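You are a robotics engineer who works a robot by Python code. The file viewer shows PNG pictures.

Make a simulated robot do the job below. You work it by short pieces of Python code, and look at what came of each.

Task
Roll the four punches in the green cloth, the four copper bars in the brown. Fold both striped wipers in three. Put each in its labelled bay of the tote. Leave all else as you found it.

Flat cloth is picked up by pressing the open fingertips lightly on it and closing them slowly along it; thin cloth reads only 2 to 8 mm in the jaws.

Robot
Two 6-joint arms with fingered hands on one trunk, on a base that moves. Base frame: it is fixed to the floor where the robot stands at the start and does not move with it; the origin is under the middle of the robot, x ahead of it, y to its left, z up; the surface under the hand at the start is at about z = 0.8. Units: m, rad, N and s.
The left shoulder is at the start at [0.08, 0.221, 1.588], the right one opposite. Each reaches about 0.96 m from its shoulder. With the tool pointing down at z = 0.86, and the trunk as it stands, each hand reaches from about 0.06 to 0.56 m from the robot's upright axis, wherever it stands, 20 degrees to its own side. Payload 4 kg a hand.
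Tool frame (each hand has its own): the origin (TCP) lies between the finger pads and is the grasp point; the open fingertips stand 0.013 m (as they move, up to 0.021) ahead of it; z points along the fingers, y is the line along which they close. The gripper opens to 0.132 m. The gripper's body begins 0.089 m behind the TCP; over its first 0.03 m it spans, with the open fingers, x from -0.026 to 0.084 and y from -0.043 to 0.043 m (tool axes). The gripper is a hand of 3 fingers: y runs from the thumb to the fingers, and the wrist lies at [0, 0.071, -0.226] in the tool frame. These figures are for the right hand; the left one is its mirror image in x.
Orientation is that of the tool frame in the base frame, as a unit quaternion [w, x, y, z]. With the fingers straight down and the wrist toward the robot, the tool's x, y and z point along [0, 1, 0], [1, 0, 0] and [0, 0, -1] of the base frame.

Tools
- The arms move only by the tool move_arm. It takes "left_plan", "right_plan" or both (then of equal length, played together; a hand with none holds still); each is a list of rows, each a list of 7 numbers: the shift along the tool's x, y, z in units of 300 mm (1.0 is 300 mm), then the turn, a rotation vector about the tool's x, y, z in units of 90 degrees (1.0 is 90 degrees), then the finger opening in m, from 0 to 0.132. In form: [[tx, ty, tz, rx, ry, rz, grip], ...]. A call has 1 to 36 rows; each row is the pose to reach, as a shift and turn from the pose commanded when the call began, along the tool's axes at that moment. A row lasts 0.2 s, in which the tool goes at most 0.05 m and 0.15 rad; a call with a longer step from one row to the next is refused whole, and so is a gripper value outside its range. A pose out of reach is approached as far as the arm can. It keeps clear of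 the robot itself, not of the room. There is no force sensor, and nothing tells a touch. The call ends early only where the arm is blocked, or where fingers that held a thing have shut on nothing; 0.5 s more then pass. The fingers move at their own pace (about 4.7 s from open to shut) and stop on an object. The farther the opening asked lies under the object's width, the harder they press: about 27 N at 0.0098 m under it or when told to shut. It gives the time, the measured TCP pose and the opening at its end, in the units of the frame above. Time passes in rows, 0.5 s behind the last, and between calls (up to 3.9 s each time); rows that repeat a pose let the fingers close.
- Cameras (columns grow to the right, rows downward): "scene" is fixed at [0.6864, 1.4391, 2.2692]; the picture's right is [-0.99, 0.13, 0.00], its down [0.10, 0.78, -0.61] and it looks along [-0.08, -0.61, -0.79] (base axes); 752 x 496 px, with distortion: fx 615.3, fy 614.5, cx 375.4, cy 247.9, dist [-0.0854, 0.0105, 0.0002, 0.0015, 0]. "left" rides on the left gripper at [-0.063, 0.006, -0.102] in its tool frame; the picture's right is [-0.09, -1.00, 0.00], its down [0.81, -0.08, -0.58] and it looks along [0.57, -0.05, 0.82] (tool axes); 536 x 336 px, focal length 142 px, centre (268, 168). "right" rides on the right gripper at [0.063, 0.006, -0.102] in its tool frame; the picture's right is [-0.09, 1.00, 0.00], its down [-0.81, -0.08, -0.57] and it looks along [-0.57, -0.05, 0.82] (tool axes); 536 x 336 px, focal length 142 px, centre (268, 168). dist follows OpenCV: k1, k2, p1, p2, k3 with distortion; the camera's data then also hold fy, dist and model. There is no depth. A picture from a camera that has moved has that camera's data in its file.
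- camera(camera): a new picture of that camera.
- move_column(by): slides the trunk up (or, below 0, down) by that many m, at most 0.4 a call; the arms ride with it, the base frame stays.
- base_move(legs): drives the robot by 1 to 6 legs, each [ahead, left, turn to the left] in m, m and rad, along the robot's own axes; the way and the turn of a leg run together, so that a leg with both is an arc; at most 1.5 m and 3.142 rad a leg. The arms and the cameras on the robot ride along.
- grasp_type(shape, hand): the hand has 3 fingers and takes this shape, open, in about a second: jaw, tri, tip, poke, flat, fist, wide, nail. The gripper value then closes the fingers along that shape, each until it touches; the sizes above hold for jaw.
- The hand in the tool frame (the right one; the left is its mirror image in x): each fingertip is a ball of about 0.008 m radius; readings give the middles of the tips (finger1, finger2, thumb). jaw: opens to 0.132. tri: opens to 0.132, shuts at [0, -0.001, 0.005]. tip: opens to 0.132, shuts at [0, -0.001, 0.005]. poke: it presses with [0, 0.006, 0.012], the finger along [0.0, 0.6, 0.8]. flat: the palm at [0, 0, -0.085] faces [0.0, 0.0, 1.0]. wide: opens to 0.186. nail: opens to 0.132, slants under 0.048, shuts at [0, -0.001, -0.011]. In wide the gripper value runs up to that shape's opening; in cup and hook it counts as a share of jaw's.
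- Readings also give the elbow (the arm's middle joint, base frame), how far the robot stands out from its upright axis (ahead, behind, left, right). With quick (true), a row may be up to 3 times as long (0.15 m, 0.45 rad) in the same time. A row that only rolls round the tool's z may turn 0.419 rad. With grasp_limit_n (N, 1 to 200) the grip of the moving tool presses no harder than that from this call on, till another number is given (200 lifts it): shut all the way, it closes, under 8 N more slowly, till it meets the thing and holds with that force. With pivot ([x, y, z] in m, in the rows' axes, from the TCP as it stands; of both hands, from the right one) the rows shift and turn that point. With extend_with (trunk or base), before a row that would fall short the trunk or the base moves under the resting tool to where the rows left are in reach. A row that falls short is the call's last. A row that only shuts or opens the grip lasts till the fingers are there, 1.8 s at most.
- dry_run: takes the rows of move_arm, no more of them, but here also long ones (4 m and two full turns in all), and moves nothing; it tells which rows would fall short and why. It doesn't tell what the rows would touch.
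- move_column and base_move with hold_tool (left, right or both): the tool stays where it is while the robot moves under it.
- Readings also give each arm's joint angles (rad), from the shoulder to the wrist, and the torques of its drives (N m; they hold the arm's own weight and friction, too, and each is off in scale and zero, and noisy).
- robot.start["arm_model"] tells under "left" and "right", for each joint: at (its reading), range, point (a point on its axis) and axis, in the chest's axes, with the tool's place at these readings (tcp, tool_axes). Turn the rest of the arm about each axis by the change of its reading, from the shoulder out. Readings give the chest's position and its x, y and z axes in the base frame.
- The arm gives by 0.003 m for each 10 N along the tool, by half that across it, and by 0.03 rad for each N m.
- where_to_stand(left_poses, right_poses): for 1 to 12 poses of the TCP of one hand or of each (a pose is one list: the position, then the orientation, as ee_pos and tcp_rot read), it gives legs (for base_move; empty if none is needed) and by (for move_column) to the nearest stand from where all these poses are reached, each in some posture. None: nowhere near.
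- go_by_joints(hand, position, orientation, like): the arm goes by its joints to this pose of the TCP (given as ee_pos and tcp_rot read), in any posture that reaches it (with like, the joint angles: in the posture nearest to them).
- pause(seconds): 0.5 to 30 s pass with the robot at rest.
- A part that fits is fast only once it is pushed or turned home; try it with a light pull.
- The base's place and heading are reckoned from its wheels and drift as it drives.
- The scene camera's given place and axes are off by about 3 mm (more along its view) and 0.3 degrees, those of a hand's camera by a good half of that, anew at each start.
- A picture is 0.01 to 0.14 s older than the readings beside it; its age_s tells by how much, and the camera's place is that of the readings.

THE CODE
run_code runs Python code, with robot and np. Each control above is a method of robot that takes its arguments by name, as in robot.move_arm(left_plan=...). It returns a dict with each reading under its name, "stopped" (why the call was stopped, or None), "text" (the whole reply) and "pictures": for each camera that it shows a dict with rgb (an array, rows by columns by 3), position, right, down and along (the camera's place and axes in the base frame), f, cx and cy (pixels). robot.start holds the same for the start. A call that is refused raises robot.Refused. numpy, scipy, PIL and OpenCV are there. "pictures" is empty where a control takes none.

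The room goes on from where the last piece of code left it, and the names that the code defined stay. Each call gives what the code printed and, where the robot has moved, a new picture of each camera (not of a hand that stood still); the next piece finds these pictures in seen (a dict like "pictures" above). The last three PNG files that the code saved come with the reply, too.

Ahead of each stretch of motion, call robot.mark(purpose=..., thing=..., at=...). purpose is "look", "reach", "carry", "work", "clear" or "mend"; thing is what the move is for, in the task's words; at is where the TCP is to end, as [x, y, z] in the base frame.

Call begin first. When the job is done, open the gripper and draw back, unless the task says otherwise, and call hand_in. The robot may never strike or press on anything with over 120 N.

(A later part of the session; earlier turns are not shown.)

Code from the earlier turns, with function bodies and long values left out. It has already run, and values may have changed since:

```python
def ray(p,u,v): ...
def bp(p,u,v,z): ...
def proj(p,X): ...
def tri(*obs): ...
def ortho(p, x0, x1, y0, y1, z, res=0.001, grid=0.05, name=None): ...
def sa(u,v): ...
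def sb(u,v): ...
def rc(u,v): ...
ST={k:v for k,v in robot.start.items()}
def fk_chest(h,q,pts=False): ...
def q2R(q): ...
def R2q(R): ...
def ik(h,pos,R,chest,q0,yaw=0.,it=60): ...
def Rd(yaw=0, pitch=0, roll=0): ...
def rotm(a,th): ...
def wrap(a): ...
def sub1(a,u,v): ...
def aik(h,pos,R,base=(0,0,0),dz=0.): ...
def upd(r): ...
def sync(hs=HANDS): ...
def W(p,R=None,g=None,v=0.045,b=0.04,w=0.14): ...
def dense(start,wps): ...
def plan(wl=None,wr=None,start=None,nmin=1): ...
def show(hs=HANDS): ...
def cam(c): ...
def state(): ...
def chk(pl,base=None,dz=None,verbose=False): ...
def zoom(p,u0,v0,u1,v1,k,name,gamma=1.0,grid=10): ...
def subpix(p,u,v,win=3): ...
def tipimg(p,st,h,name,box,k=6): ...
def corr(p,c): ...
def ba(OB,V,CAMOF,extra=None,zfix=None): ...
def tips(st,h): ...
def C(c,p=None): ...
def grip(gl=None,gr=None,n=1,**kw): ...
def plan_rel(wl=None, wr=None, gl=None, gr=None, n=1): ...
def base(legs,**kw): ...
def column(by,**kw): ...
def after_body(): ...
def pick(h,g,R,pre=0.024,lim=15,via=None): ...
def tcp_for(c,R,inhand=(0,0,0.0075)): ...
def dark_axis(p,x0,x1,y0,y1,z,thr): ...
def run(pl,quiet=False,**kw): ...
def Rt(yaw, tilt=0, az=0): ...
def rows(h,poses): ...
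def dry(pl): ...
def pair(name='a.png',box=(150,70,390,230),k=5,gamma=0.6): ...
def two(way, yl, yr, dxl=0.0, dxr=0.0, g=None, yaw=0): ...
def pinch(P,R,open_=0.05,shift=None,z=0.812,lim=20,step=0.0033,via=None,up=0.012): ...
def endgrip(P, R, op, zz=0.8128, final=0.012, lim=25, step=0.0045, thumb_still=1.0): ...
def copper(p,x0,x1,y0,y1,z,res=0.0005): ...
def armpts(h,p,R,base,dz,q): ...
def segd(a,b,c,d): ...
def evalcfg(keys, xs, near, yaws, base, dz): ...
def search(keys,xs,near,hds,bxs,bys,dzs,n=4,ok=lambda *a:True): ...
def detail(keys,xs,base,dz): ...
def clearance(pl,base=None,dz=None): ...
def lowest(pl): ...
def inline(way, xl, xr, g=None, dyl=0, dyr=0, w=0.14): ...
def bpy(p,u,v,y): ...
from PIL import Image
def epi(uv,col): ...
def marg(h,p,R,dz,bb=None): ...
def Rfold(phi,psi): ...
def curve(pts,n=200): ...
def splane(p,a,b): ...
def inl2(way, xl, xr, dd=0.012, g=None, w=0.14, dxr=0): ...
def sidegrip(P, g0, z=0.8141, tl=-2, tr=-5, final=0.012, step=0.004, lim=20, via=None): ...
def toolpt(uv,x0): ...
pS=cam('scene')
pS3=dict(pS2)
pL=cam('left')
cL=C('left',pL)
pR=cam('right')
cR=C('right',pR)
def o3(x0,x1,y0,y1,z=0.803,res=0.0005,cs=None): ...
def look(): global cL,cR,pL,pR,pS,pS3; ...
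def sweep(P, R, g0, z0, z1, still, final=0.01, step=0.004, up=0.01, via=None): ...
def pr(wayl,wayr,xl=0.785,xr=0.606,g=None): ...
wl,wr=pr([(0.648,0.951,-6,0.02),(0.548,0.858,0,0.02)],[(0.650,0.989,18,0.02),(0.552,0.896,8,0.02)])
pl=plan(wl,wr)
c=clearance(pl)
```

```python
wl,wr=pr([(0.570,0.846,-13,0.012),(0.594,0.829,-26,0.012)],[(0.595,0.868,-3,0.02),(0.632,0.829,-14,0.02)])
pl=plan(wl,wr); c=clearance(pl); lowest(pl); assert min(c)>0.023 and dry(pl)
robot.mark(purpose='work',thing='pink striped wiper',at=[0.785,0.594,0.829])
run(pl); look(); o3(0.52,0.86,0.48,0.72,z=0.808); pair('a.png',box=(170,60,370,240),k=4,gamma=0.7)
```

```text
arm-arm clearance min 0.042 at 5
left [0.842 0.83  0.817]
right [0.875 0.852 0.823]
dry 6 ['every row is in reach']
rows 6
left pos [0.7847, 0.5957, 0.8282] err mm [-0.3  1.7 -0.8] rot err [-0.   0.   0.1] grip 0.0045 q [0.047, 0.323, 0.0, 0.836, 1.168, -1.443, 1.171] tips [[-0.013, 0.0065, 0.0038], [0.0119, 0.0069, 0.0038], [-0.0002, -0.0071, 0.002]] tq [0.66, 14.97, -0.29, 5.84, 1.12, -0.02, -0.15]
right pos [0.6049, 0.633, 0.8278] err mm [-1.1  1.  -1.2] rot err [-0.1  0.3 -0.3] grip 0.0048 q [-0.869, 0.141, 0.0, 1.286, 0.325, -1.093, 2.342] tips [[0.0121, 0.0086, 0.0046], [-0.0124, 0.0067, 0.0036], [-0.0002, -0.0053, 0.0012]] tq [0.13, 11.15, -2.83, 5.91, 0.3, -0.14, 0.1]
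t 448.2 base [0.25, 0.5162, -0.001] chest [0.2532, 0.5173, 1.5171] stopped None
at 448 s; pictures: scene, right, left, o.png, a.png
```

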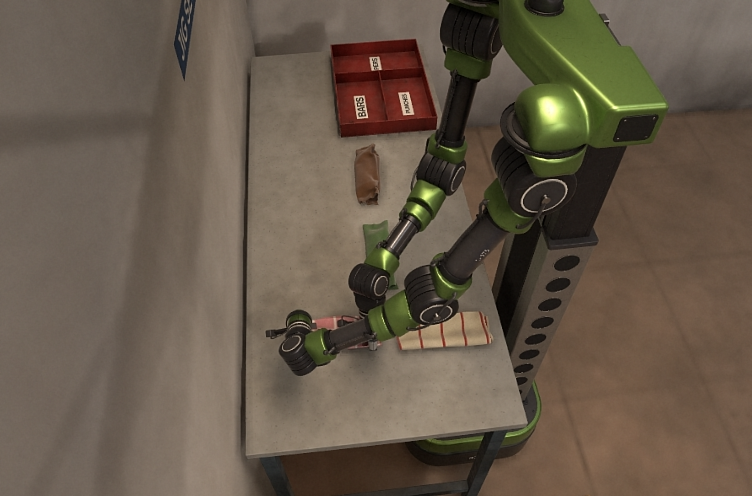

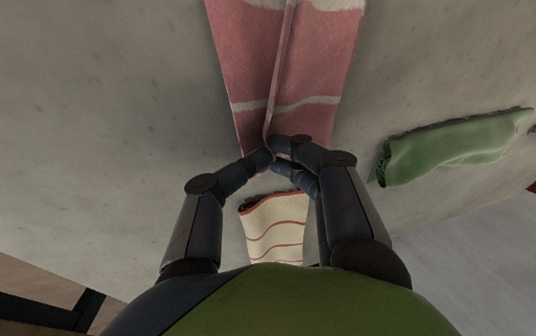

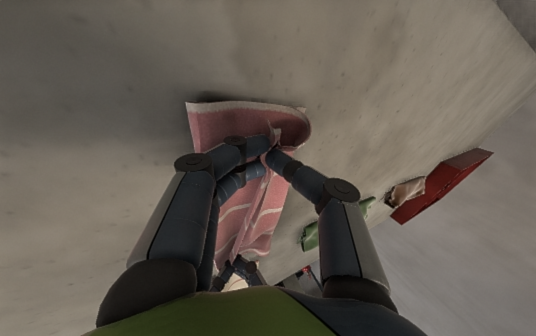

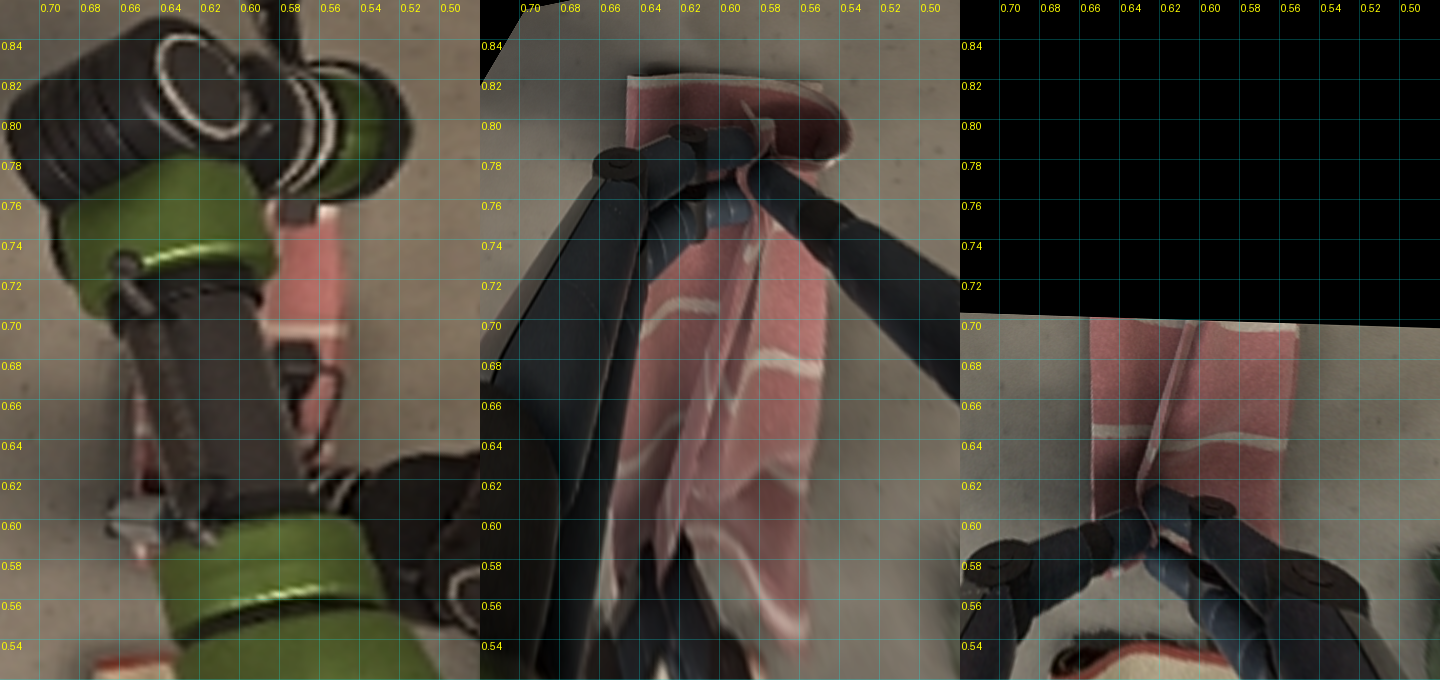

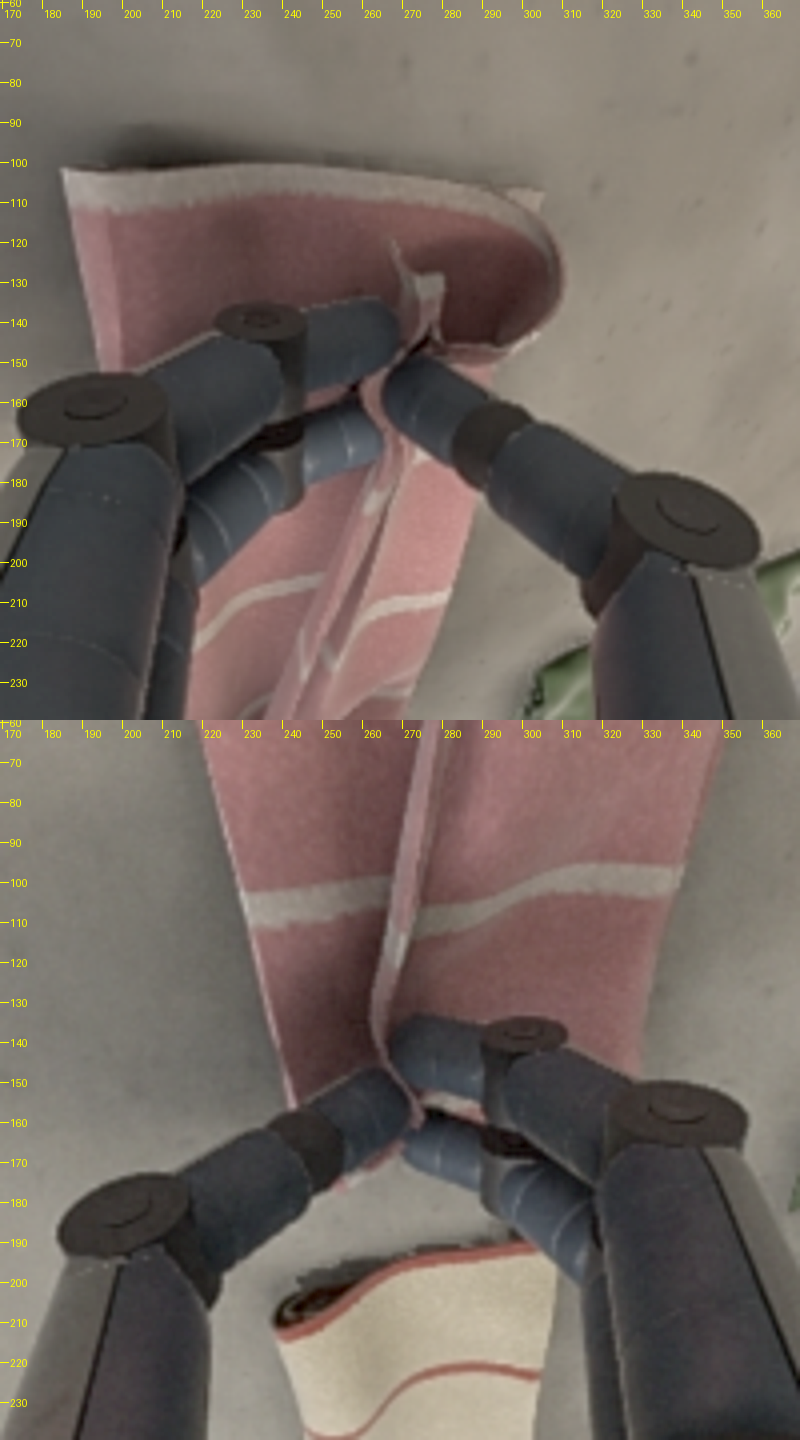

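```python
wl=[W([0.785,0.606,0.829],Rt(90,-16,90),0.022,v=0.006,b=0.004),W([0.785,0.628,0.829],Rt(90,-8,90),0.04,v=0.008)]
wr=[W([0.606,0.641,0.831],Rt(-90,-9,90),0.022,v=0.006,b=0.004),W([0.606,0.660,0.832],Rt(-90,-5,90),0.036,v=0.008)]
pl=plan(wl,wr); c=clearance(pl); lowest(pl); assert min(c)>0.023 and dry(pl)
robot.mark(purpose='clear',thing='pink striped wiper',at=[0.785,0.628,0.829])
run(pl); look(); o3(0.52,0.86,0.48,0.72,z=0.808); pair('a.png',box=(170,60,370,240),k=4,gamma=0.7)
```

```text
arm-arm clearance min 0.035 at 6
left [0.812 0.811 0.811 0.812]
right [0.814 0.815 0.816 0.817]
dry 7 ['every row is in reach']
rows 7
left pos [0.7856, 0.6294, 0.8292] err mm [0.6 1.4 0.2] rot err [0.2 0.  0. ] grip 0.0393 q [-0.016, 0.255, 0.0, 1.073, 0.85, -1.395, 1.398] tips [[-0.0115, 0.028, 0.0049], [0.0123, 0.029, 0.005], [0.0004, -0.0282, 0.0046]] tq [0.24, 12.25, -0.72, 5.6, 0.55, -0.13, 0.05]
right pos [0.6039, 0.6595, 0.832] err mm [-2.1 -0.5  0. ] rot err [-0.2  0.2 -0.2] grip 0.0348 q [-0.855, 0.12, 0.0, 1.309, 0.463, -0.997, 2.26] tips [[0.0123, 0.0259, 0.0065], [-0.0119, 0.0257, 0.005], [0.0009, -0.0272, 0.0043]] tq [1.88, 10.93, -3.12, 6.83, -0.19, 0.08, -0.17]
t 451.1 base [0.2499, 0.5162, -0.001] chest [0.2527, 0.5165, 1.5171] stopped None
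at 451 s; pictures: scene, right, left, o.png, a.png
```

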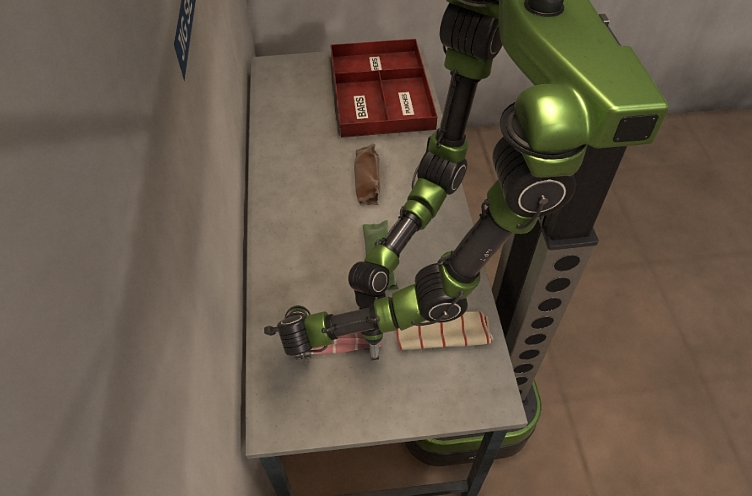

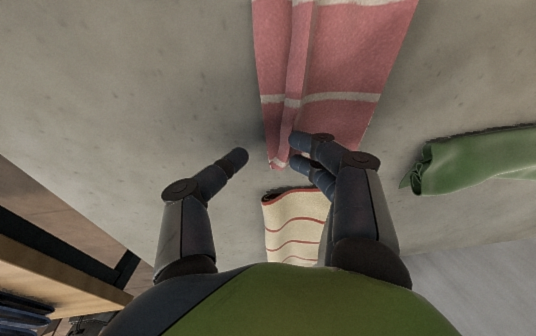

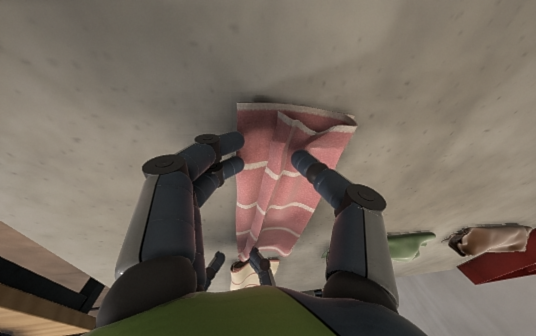

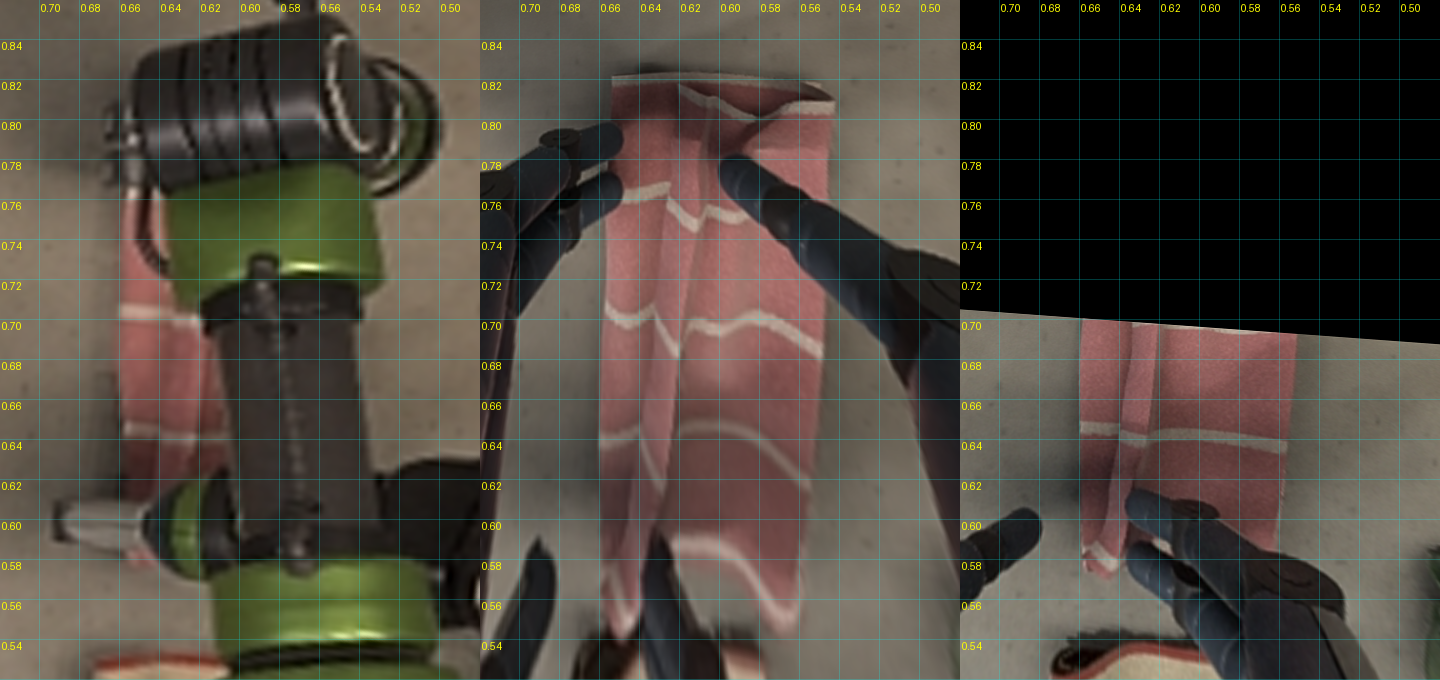

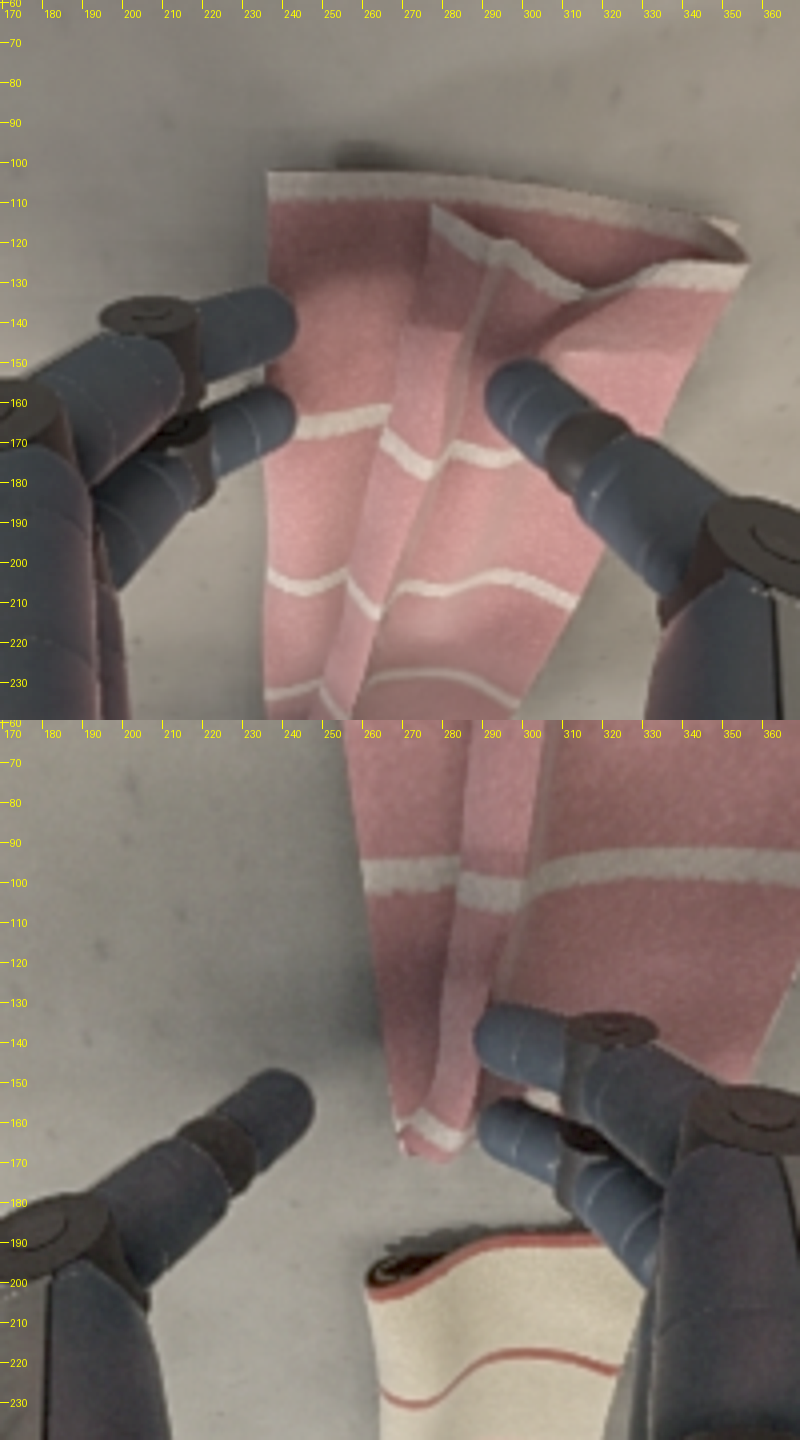

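```python
pl=sweep({'left':(0.781,0.632),'right':(0.611,0.6365)},{'left':Rt(90,-1.5,90),'right':Rt(-90,-4,90)},{'left':0.057,'right':0.054},{'left':0.8135,'right':0.8138},{'left':0.8125,'right':0.8135},+1,final=0.016,up=0.016)
chk(pl); _=clearance(pl); assert dry(pl)
robot.mark(purpose='reach',thing='pink striped wiper',at=[0.781,0.652,0.8125])
run(pl,grasp_limit_n=20); look(); pair('a.png',box=(170,70,370,240),k=5,gamma=0.7); zoom(pS,270,290,410,380,8,'s.png',gamma=0.8)
```

```text
left N 18 min margin 0.62 at 0 max joint step 0.05 end q [-0.02  0.25  0.    1.05  0.74 -1.36  1.41]
right N 18 min margin 0.78 at 0 max joint step 0.03 end q [-0.83  0.13  0.    1.24  0.51 -0.94  2.18]
arm-arm clearance min 0.035 at 3
dry 18 ['every row is in reach']
rows 18
left pos [0.7804, 0.6535, 0.8137] err mm [-0.6  1.   1.2] rot err [ 0.  -0.1  0. ] grip 0.0099 q [-0.014, 0.246, 0.0, 1.065, 0.742, -1.367, 1.405] tips [[-0.0116, 0.01, 0.0038], [0.012, 0.0093, 0.0039], [-0.0003, -0.0084, 0.0012]] tq [0.42, 11.98, -0.35, 5.39, 0.32, 0.0, 0.06]
right pos [0.6093, 0.6554, 0.8157] err mm [-1.7 -0.1  2.2] rot err [-0.1  0.1 -0.1] grip 0.0144 q [-0.833, 0.129, 0.0, 1.246, 0.506, -0.948, 2.196] tips [[0.0123, 0.0104, 0.0029], [-0.012, 0.0122, 0.0043], [-0.0001, -0.0068, -0.0005]] tq [0.87, 9.65, -2.73, 4.57, -0.02, 0.1, -0.09]
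t 455.4 base [0.2499, 0.5162, -0.001] chest [0.2518, 0.516, 1.5172] stopped None
at 456 s; pictures: scene, right, left, a.png, s.png
```

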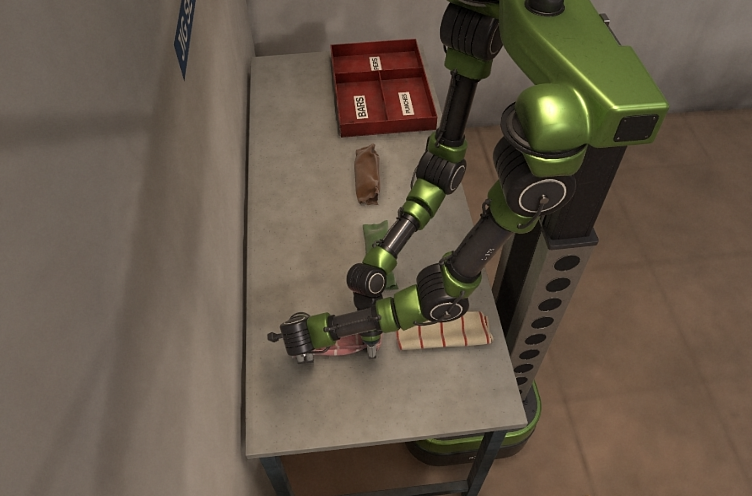

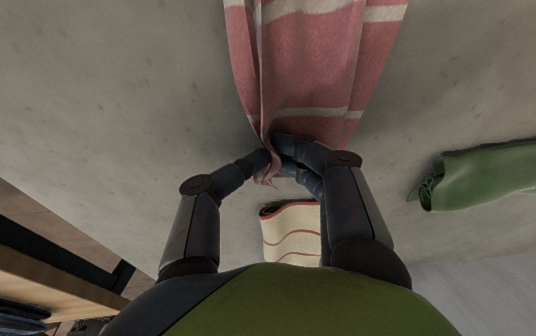

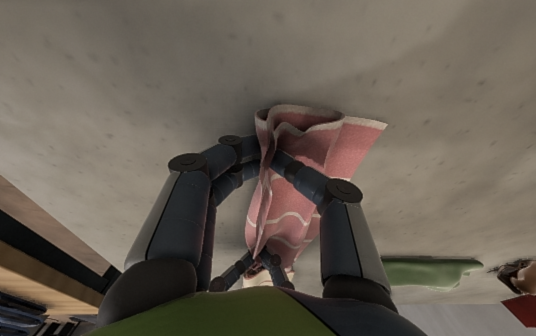

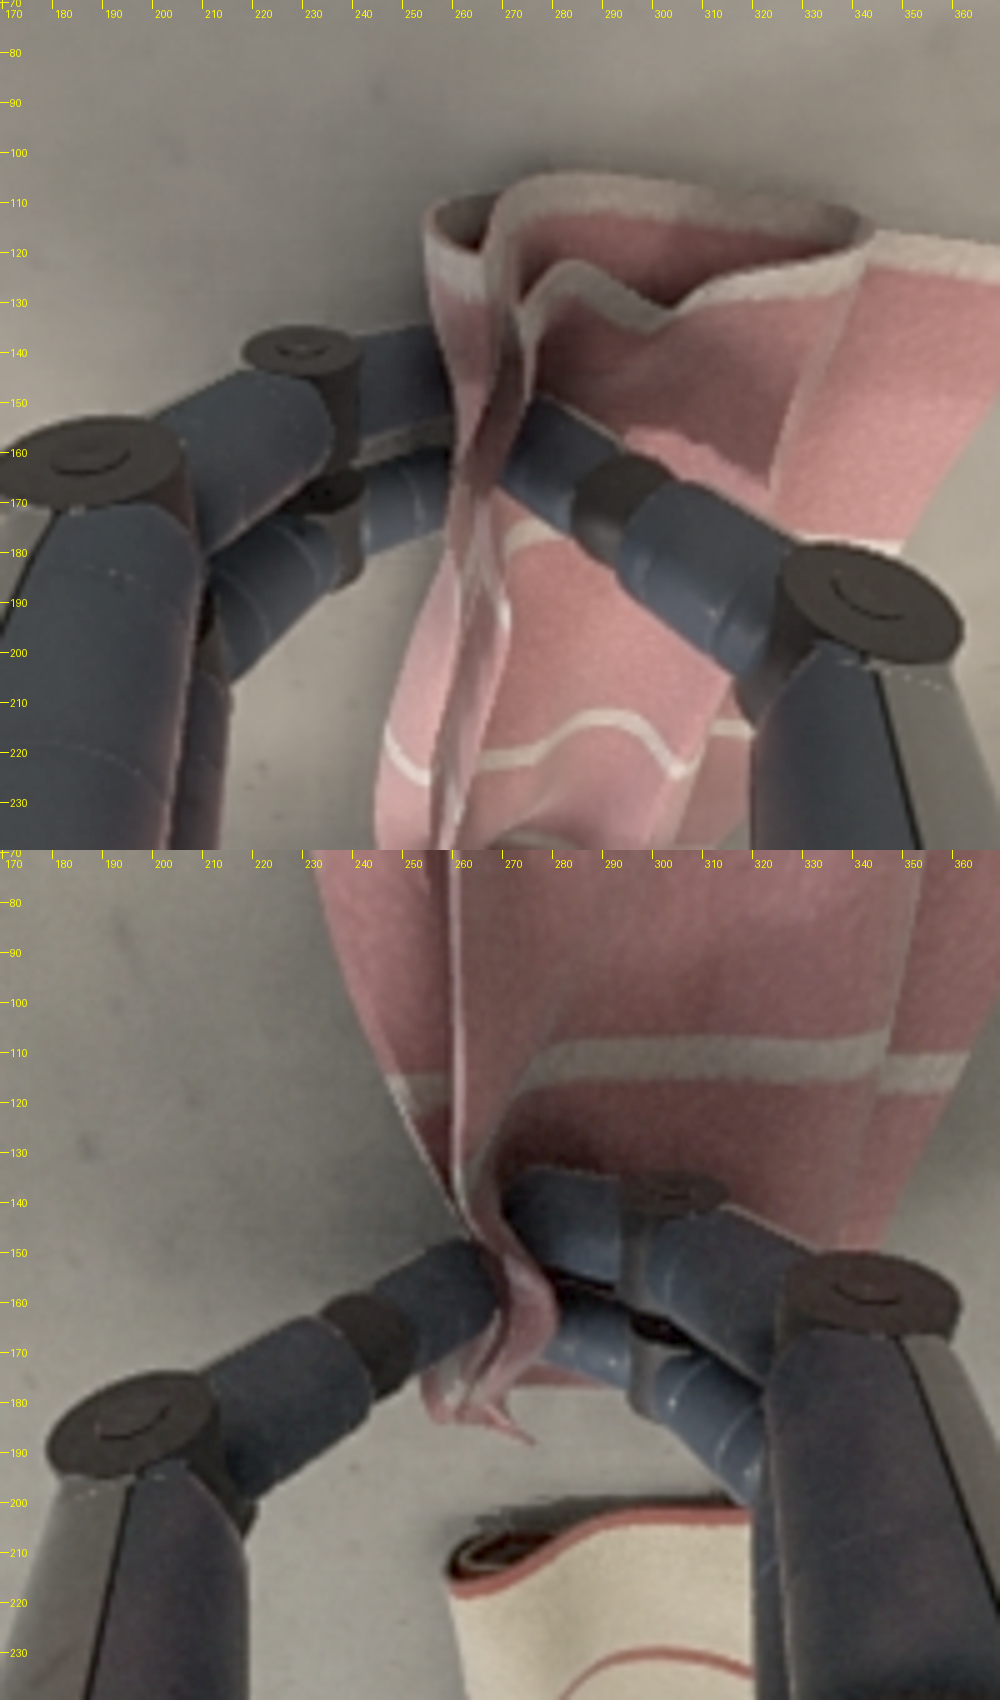

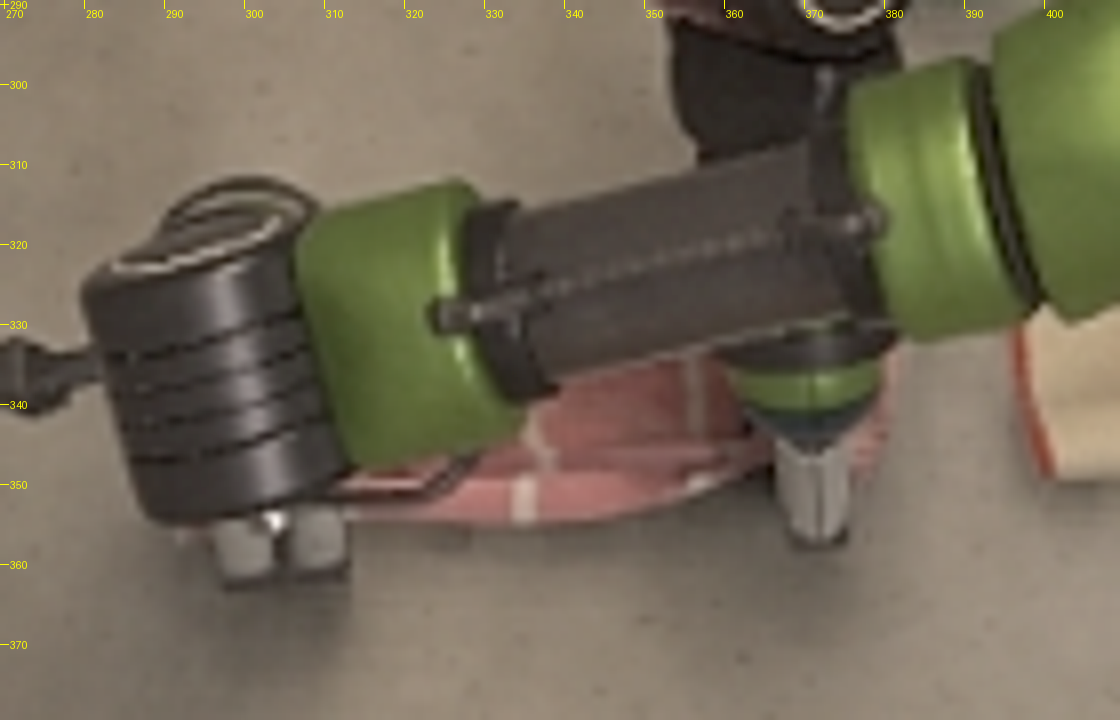

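```python
o3(0.52,0.86,0.52,0.72,z=0.804)
wl=[W([0.781,0.645,0.838],Rt(90,0),None,v=0.008,b=0.01),W([0.781,0.615,0.90],None,None,v=0.018),W([0.779,0.60,0.975],None,None,v=0.028)]
wr=[W([0.611,0.647,0.838],Rt(-90,0),None,v=0.008,b=0.01),W([0.610,0.616,0.90],None,None,v=0.018),W([0.608,0.60,0.975],None,None,v=0.028)]
pl=plan(wl,wr); chk(pl); c=clearance(pl); assert min(c)>0.025
robot.mark(purpose='carry',thing='pink striped wiper',at=[0.779,0.60,0.975])
run(pl,grasp_limit_n=15); look()
zoom(pS,270,250,420,380,7,'s.png',gamma=0.8)
pair('a.png',box=(180,60,360,240),k=4,gamma=0.7)
```

```text
left N 11 min margin 0.35 at 10 max joint step 0.08 end q [-0.15  0.2   0.    1.61  0.69 -1.66  1.84]
right N 11 min margin 0.62 at 10 max joint step 0.09 end q [-0.7  -0.04  0.    1.9   0.52 -1.39  2.3 ]
arm-arm clearance min 0.035 at 0
rows 11
left pos [0.7792, 0.6, 0.9748] err mm [ 0.2  0.  -0.2] rot err [0. 0. 0.] grip 0.0087 q [-0.147, 0.197, 0.0, 1.614, 0.691, -1.662, 1.834] tips [[-0.0116, 0.01, 0.0038], [0.012, 0.0096, 0.0046], [0.0, -0.0073, 0.0003]] tq [-0.17, 12.27, -0.57, 6.55, 0.42, 0.29, 0.06]
right pos [0.6069, 0.5991, 0.9749] err mm [-1.1 -0.9 -0.1] rot err [ 0.2  0.1 -0.1] grip 0.0099 q [-0.702, -0.044, 0.0, 1.899, 0.525, -1.386, 2.3] tips [[0.0119, 0.0102, 0.0043], [-0.0117, 0.0116, 0.0038], [0.0, -0.0061, 0.0007]] tq [0.78, 8.28, -2.86, 6.43, 0.09, -0.09, 0.0]
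t 458.4 base [0.2499, 0.5162, -0.001] chest [0.2526, 0.5159, 1.5171] stopped None
at 459 s; pictures: scene, right, left, o.png, s.png, a.png
```

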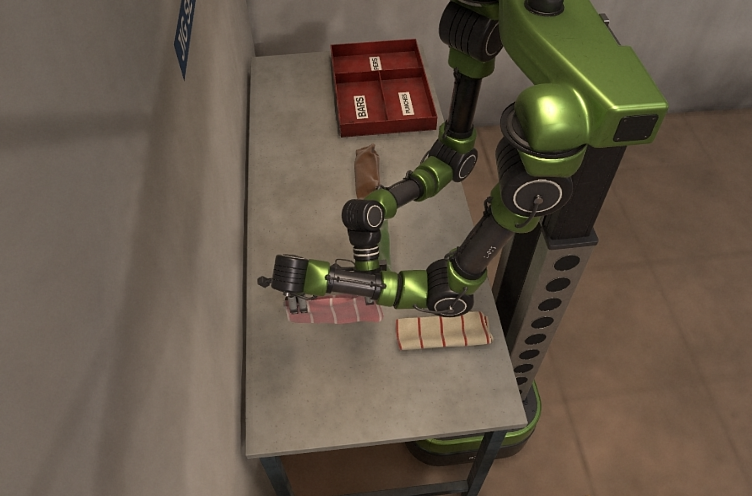

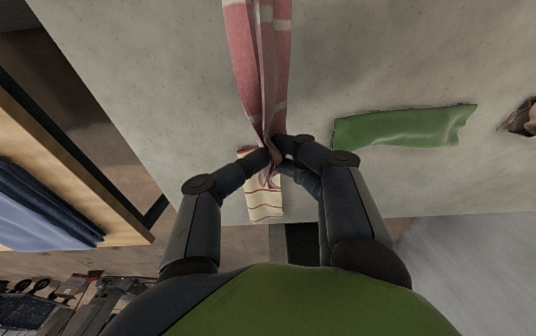

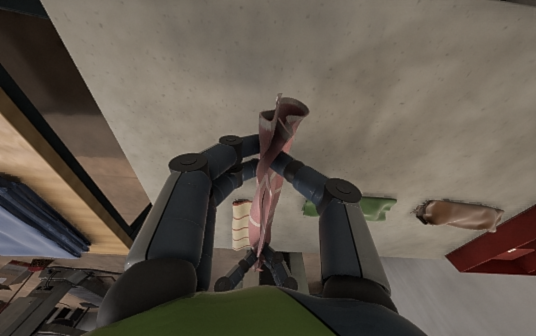

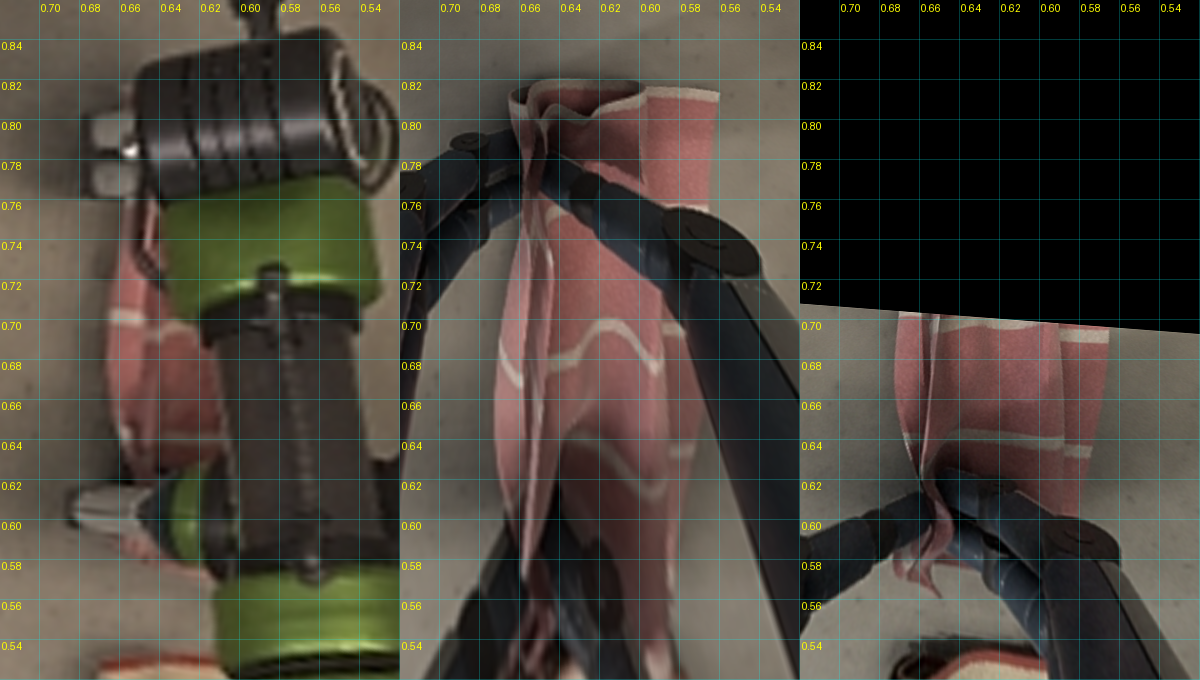

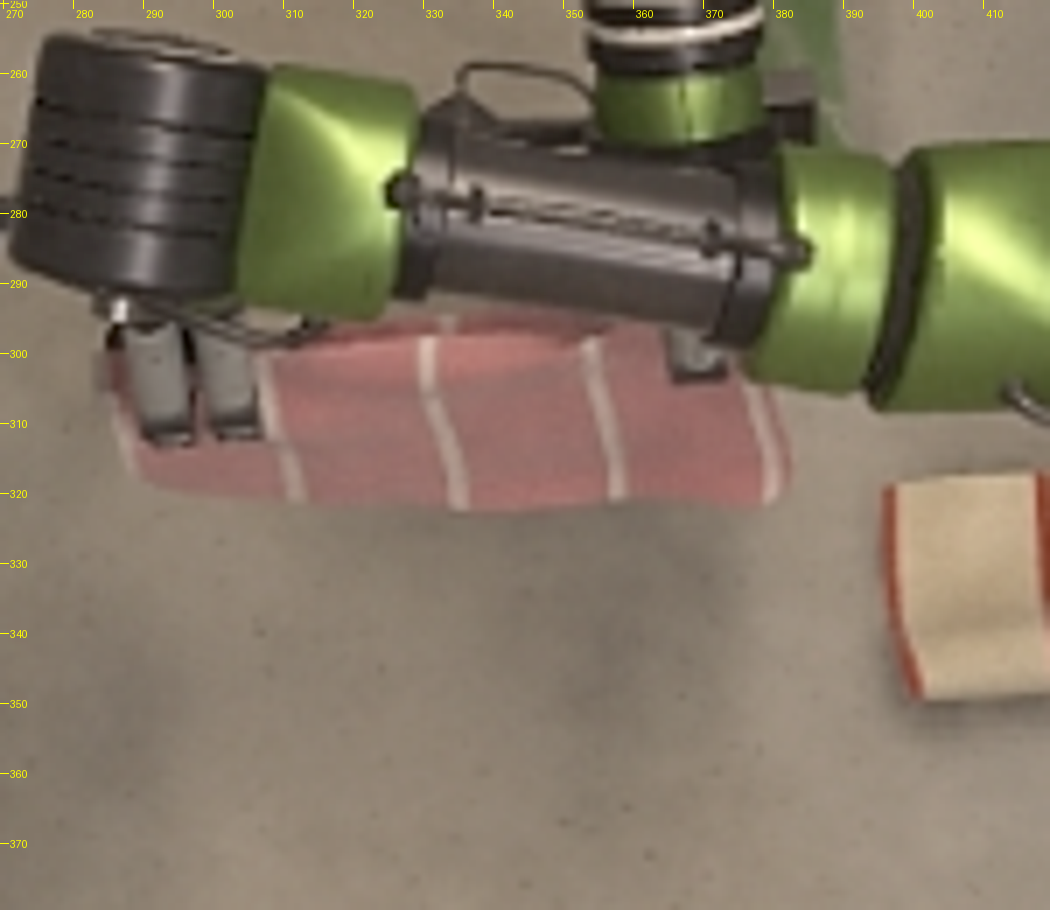

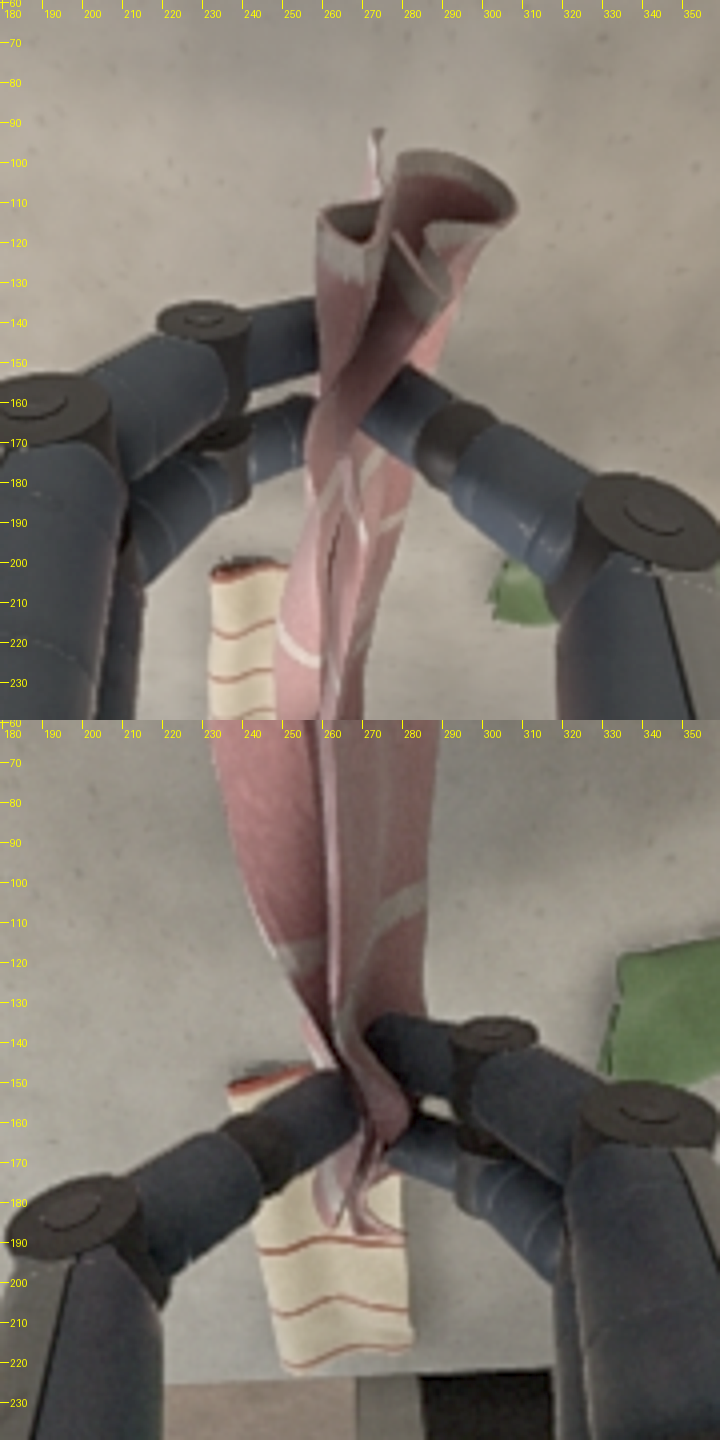

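```python
print('bottom',tri((pS3,288.5,318),(cL,274,91)), [np.round(bpy(pS3,u,v,0.60),3) for u,v in [(335,322),(380,321)]])
for bx,by in ((-0.04,-0.60),(-0.03,-0.62),(-0.02,-0.60)):
    B=(bx,by,0.0)
    st={'left':[np.array([bx+0.529,by+0.084,0.975]),Rt(90,0),0],'right':[np.array([bx+0.358,by+0.084,0.975]),Rt(-90,0),0]}
    wl,wr=pr([(-0.638,0.94,0,0.03),(-0.635,0.895,0,0.02),(-0.56,0.835,8,0.02),(-0.555,0.82,10,0.02)],[(-0.638,0.94,0,0.03),(-0.635,0.895,0,0.02),(-0.56,0.835,8,0.02),(-0.555,0.82,10,0.02)],xl=0.523,xr=0.352)
    pl=plan(wl,wr,start=st); print(B); chk(pl,base=B); _=clearance(pl,base=B)
    print('right elbow y min',min(armpts('right',p,R,B,-0.07,aik('right',p,R,B,-0.07)[1][1])[0][1][1] for p,R,g in pl['right']))
print({k:v for k,v in ST.items() if 'stand' in k or 'out' in k or 'elbow' in k} if isinstance(ST,dict) else type(ST))
```

```text
bottom (array([0.8157, 0.5954, 0.8973]), [0.0036, 0.0036]) [array([0.694, 0.6  , 0.863]), array([0.574, 0.6  , 0.844])]
(-0.04, -0.6, 0.0)
left N 13 min margin 0.38 at 0 max joint step 0.09 end q [-0.29  0.42  0.    0.85  0.55 -1.17  1.67]
right N 13 min margin 0.53 at 4 max joint step 0.08 end q [-0.47 -0.04  0.    1.39  0.89 -1.08  1.7 ]
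arm-arm clearance min 0.037 at 12
right elbow y min -0.8249710233322941
(-0.03, -0.62, 0.0)
left N 13 min margin 0.38 at 0 max joint step 0.08 end q [-0.26  0.36  0.    0.94  0.54 -1.21  1.66]
right N 13 min margin 0.56 at 3 max joint step 0.08 end q [-0.53 -0.04  0.    1.39  0.88 -1.03  1.75]
arm-arm clearance min 0.037 at 12
right elbow y min -0.8464324425096735
(-0.02, -0.6, 0.0)
left N 13 min margin 0.38 at 0 max joint step 0.08 end q [-0.3   0.35  0.    0.96  0.54 -1.2   1.7 ]
right N 13 min margin 0.55 at 4 max joint step 0.08 end q [-0.49 -0.09  0.    1.44  0.89 -1.06  1.72]
arm-arm clearance min 0.037 at 12
right elbow y min -0.8320014901337806
{'left_elbow': [0.439, 0.72, 1.157], 'right_elbow': [0.346, 0.309, 1.141], 'stands out': [0.62, 0.29, 0.3, 0.32], "left joints allow a turn about the tool's z of": [0.524, -1.047], "right joints allow a turn about the tool's z of": [0.524, -1.047]}
at 459 s; pictures: none, as the robot has not moved
```

```python
robot.mark(purpose='carry',thing='pink striped wiper',at=[0.494,-0.536,0.975])
base([[-0.285,-0.80,0],[0,-0.336,0]])
look()
ims=[ortho(c,0.24,0.64,-0.72,-0.42,0.86,res=0.0006,grid=0.02) for c in (cL,cR)]
M=Image.new('RGB',(ims[0].width*2,ims[0].height))
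for i,im in enumerate(ims): M.paste(im,(i*im.width,0))
M.save('o.png')
Image.fromarray(pL['rgb']).resize((1608,1008),Image.LANCZOS).save('l.png'); Image.fromarray(pR['rgb']).resize((1608,1008),Image.LANCZOS).save('r.png')
```

```text
stopped None
left pos [0.4963, -0.5436, 0.9752] err mm [0. 0. 0.] rot err [0. 0. 0.] grip 0.0087 q [-0.145, 0.199, 0.0, 1.614, 0.688, -1.665, 1.834] tips [[-0.0116, 0.01, 0.0038], [0.012, 0.0096, 0.0046], [0.0, -0.0073, 0.0003]] tq [1.13, 12.06, -0.32, 6.66, 0.32, 0.41, -0.04]
right pos [0.324, -0.5454, 0.9748] err mm [0. 0. 0.] rot err [0. 0. 0.] grip 0.0099 q [-0.705, -0.04, 0.0, 1.897, 0.524, -1.384, 2.302] tips [[0.0119, 0.0102, 0.0043], [-0.0117, 0.0116, 0.0038], [0.0, -0.0061, 0.0007]] tq [0.24, 8.98, -2.96, 6.63, 0.11, 0.06, 0.02]
t 465.1 base [-0.0315, -0.6264, 0.004] chest [-0.03, -0.6332, 1.5171] stopped None
at 465 s; pictures: scene, right, left, o.png, l.png, r.png
```

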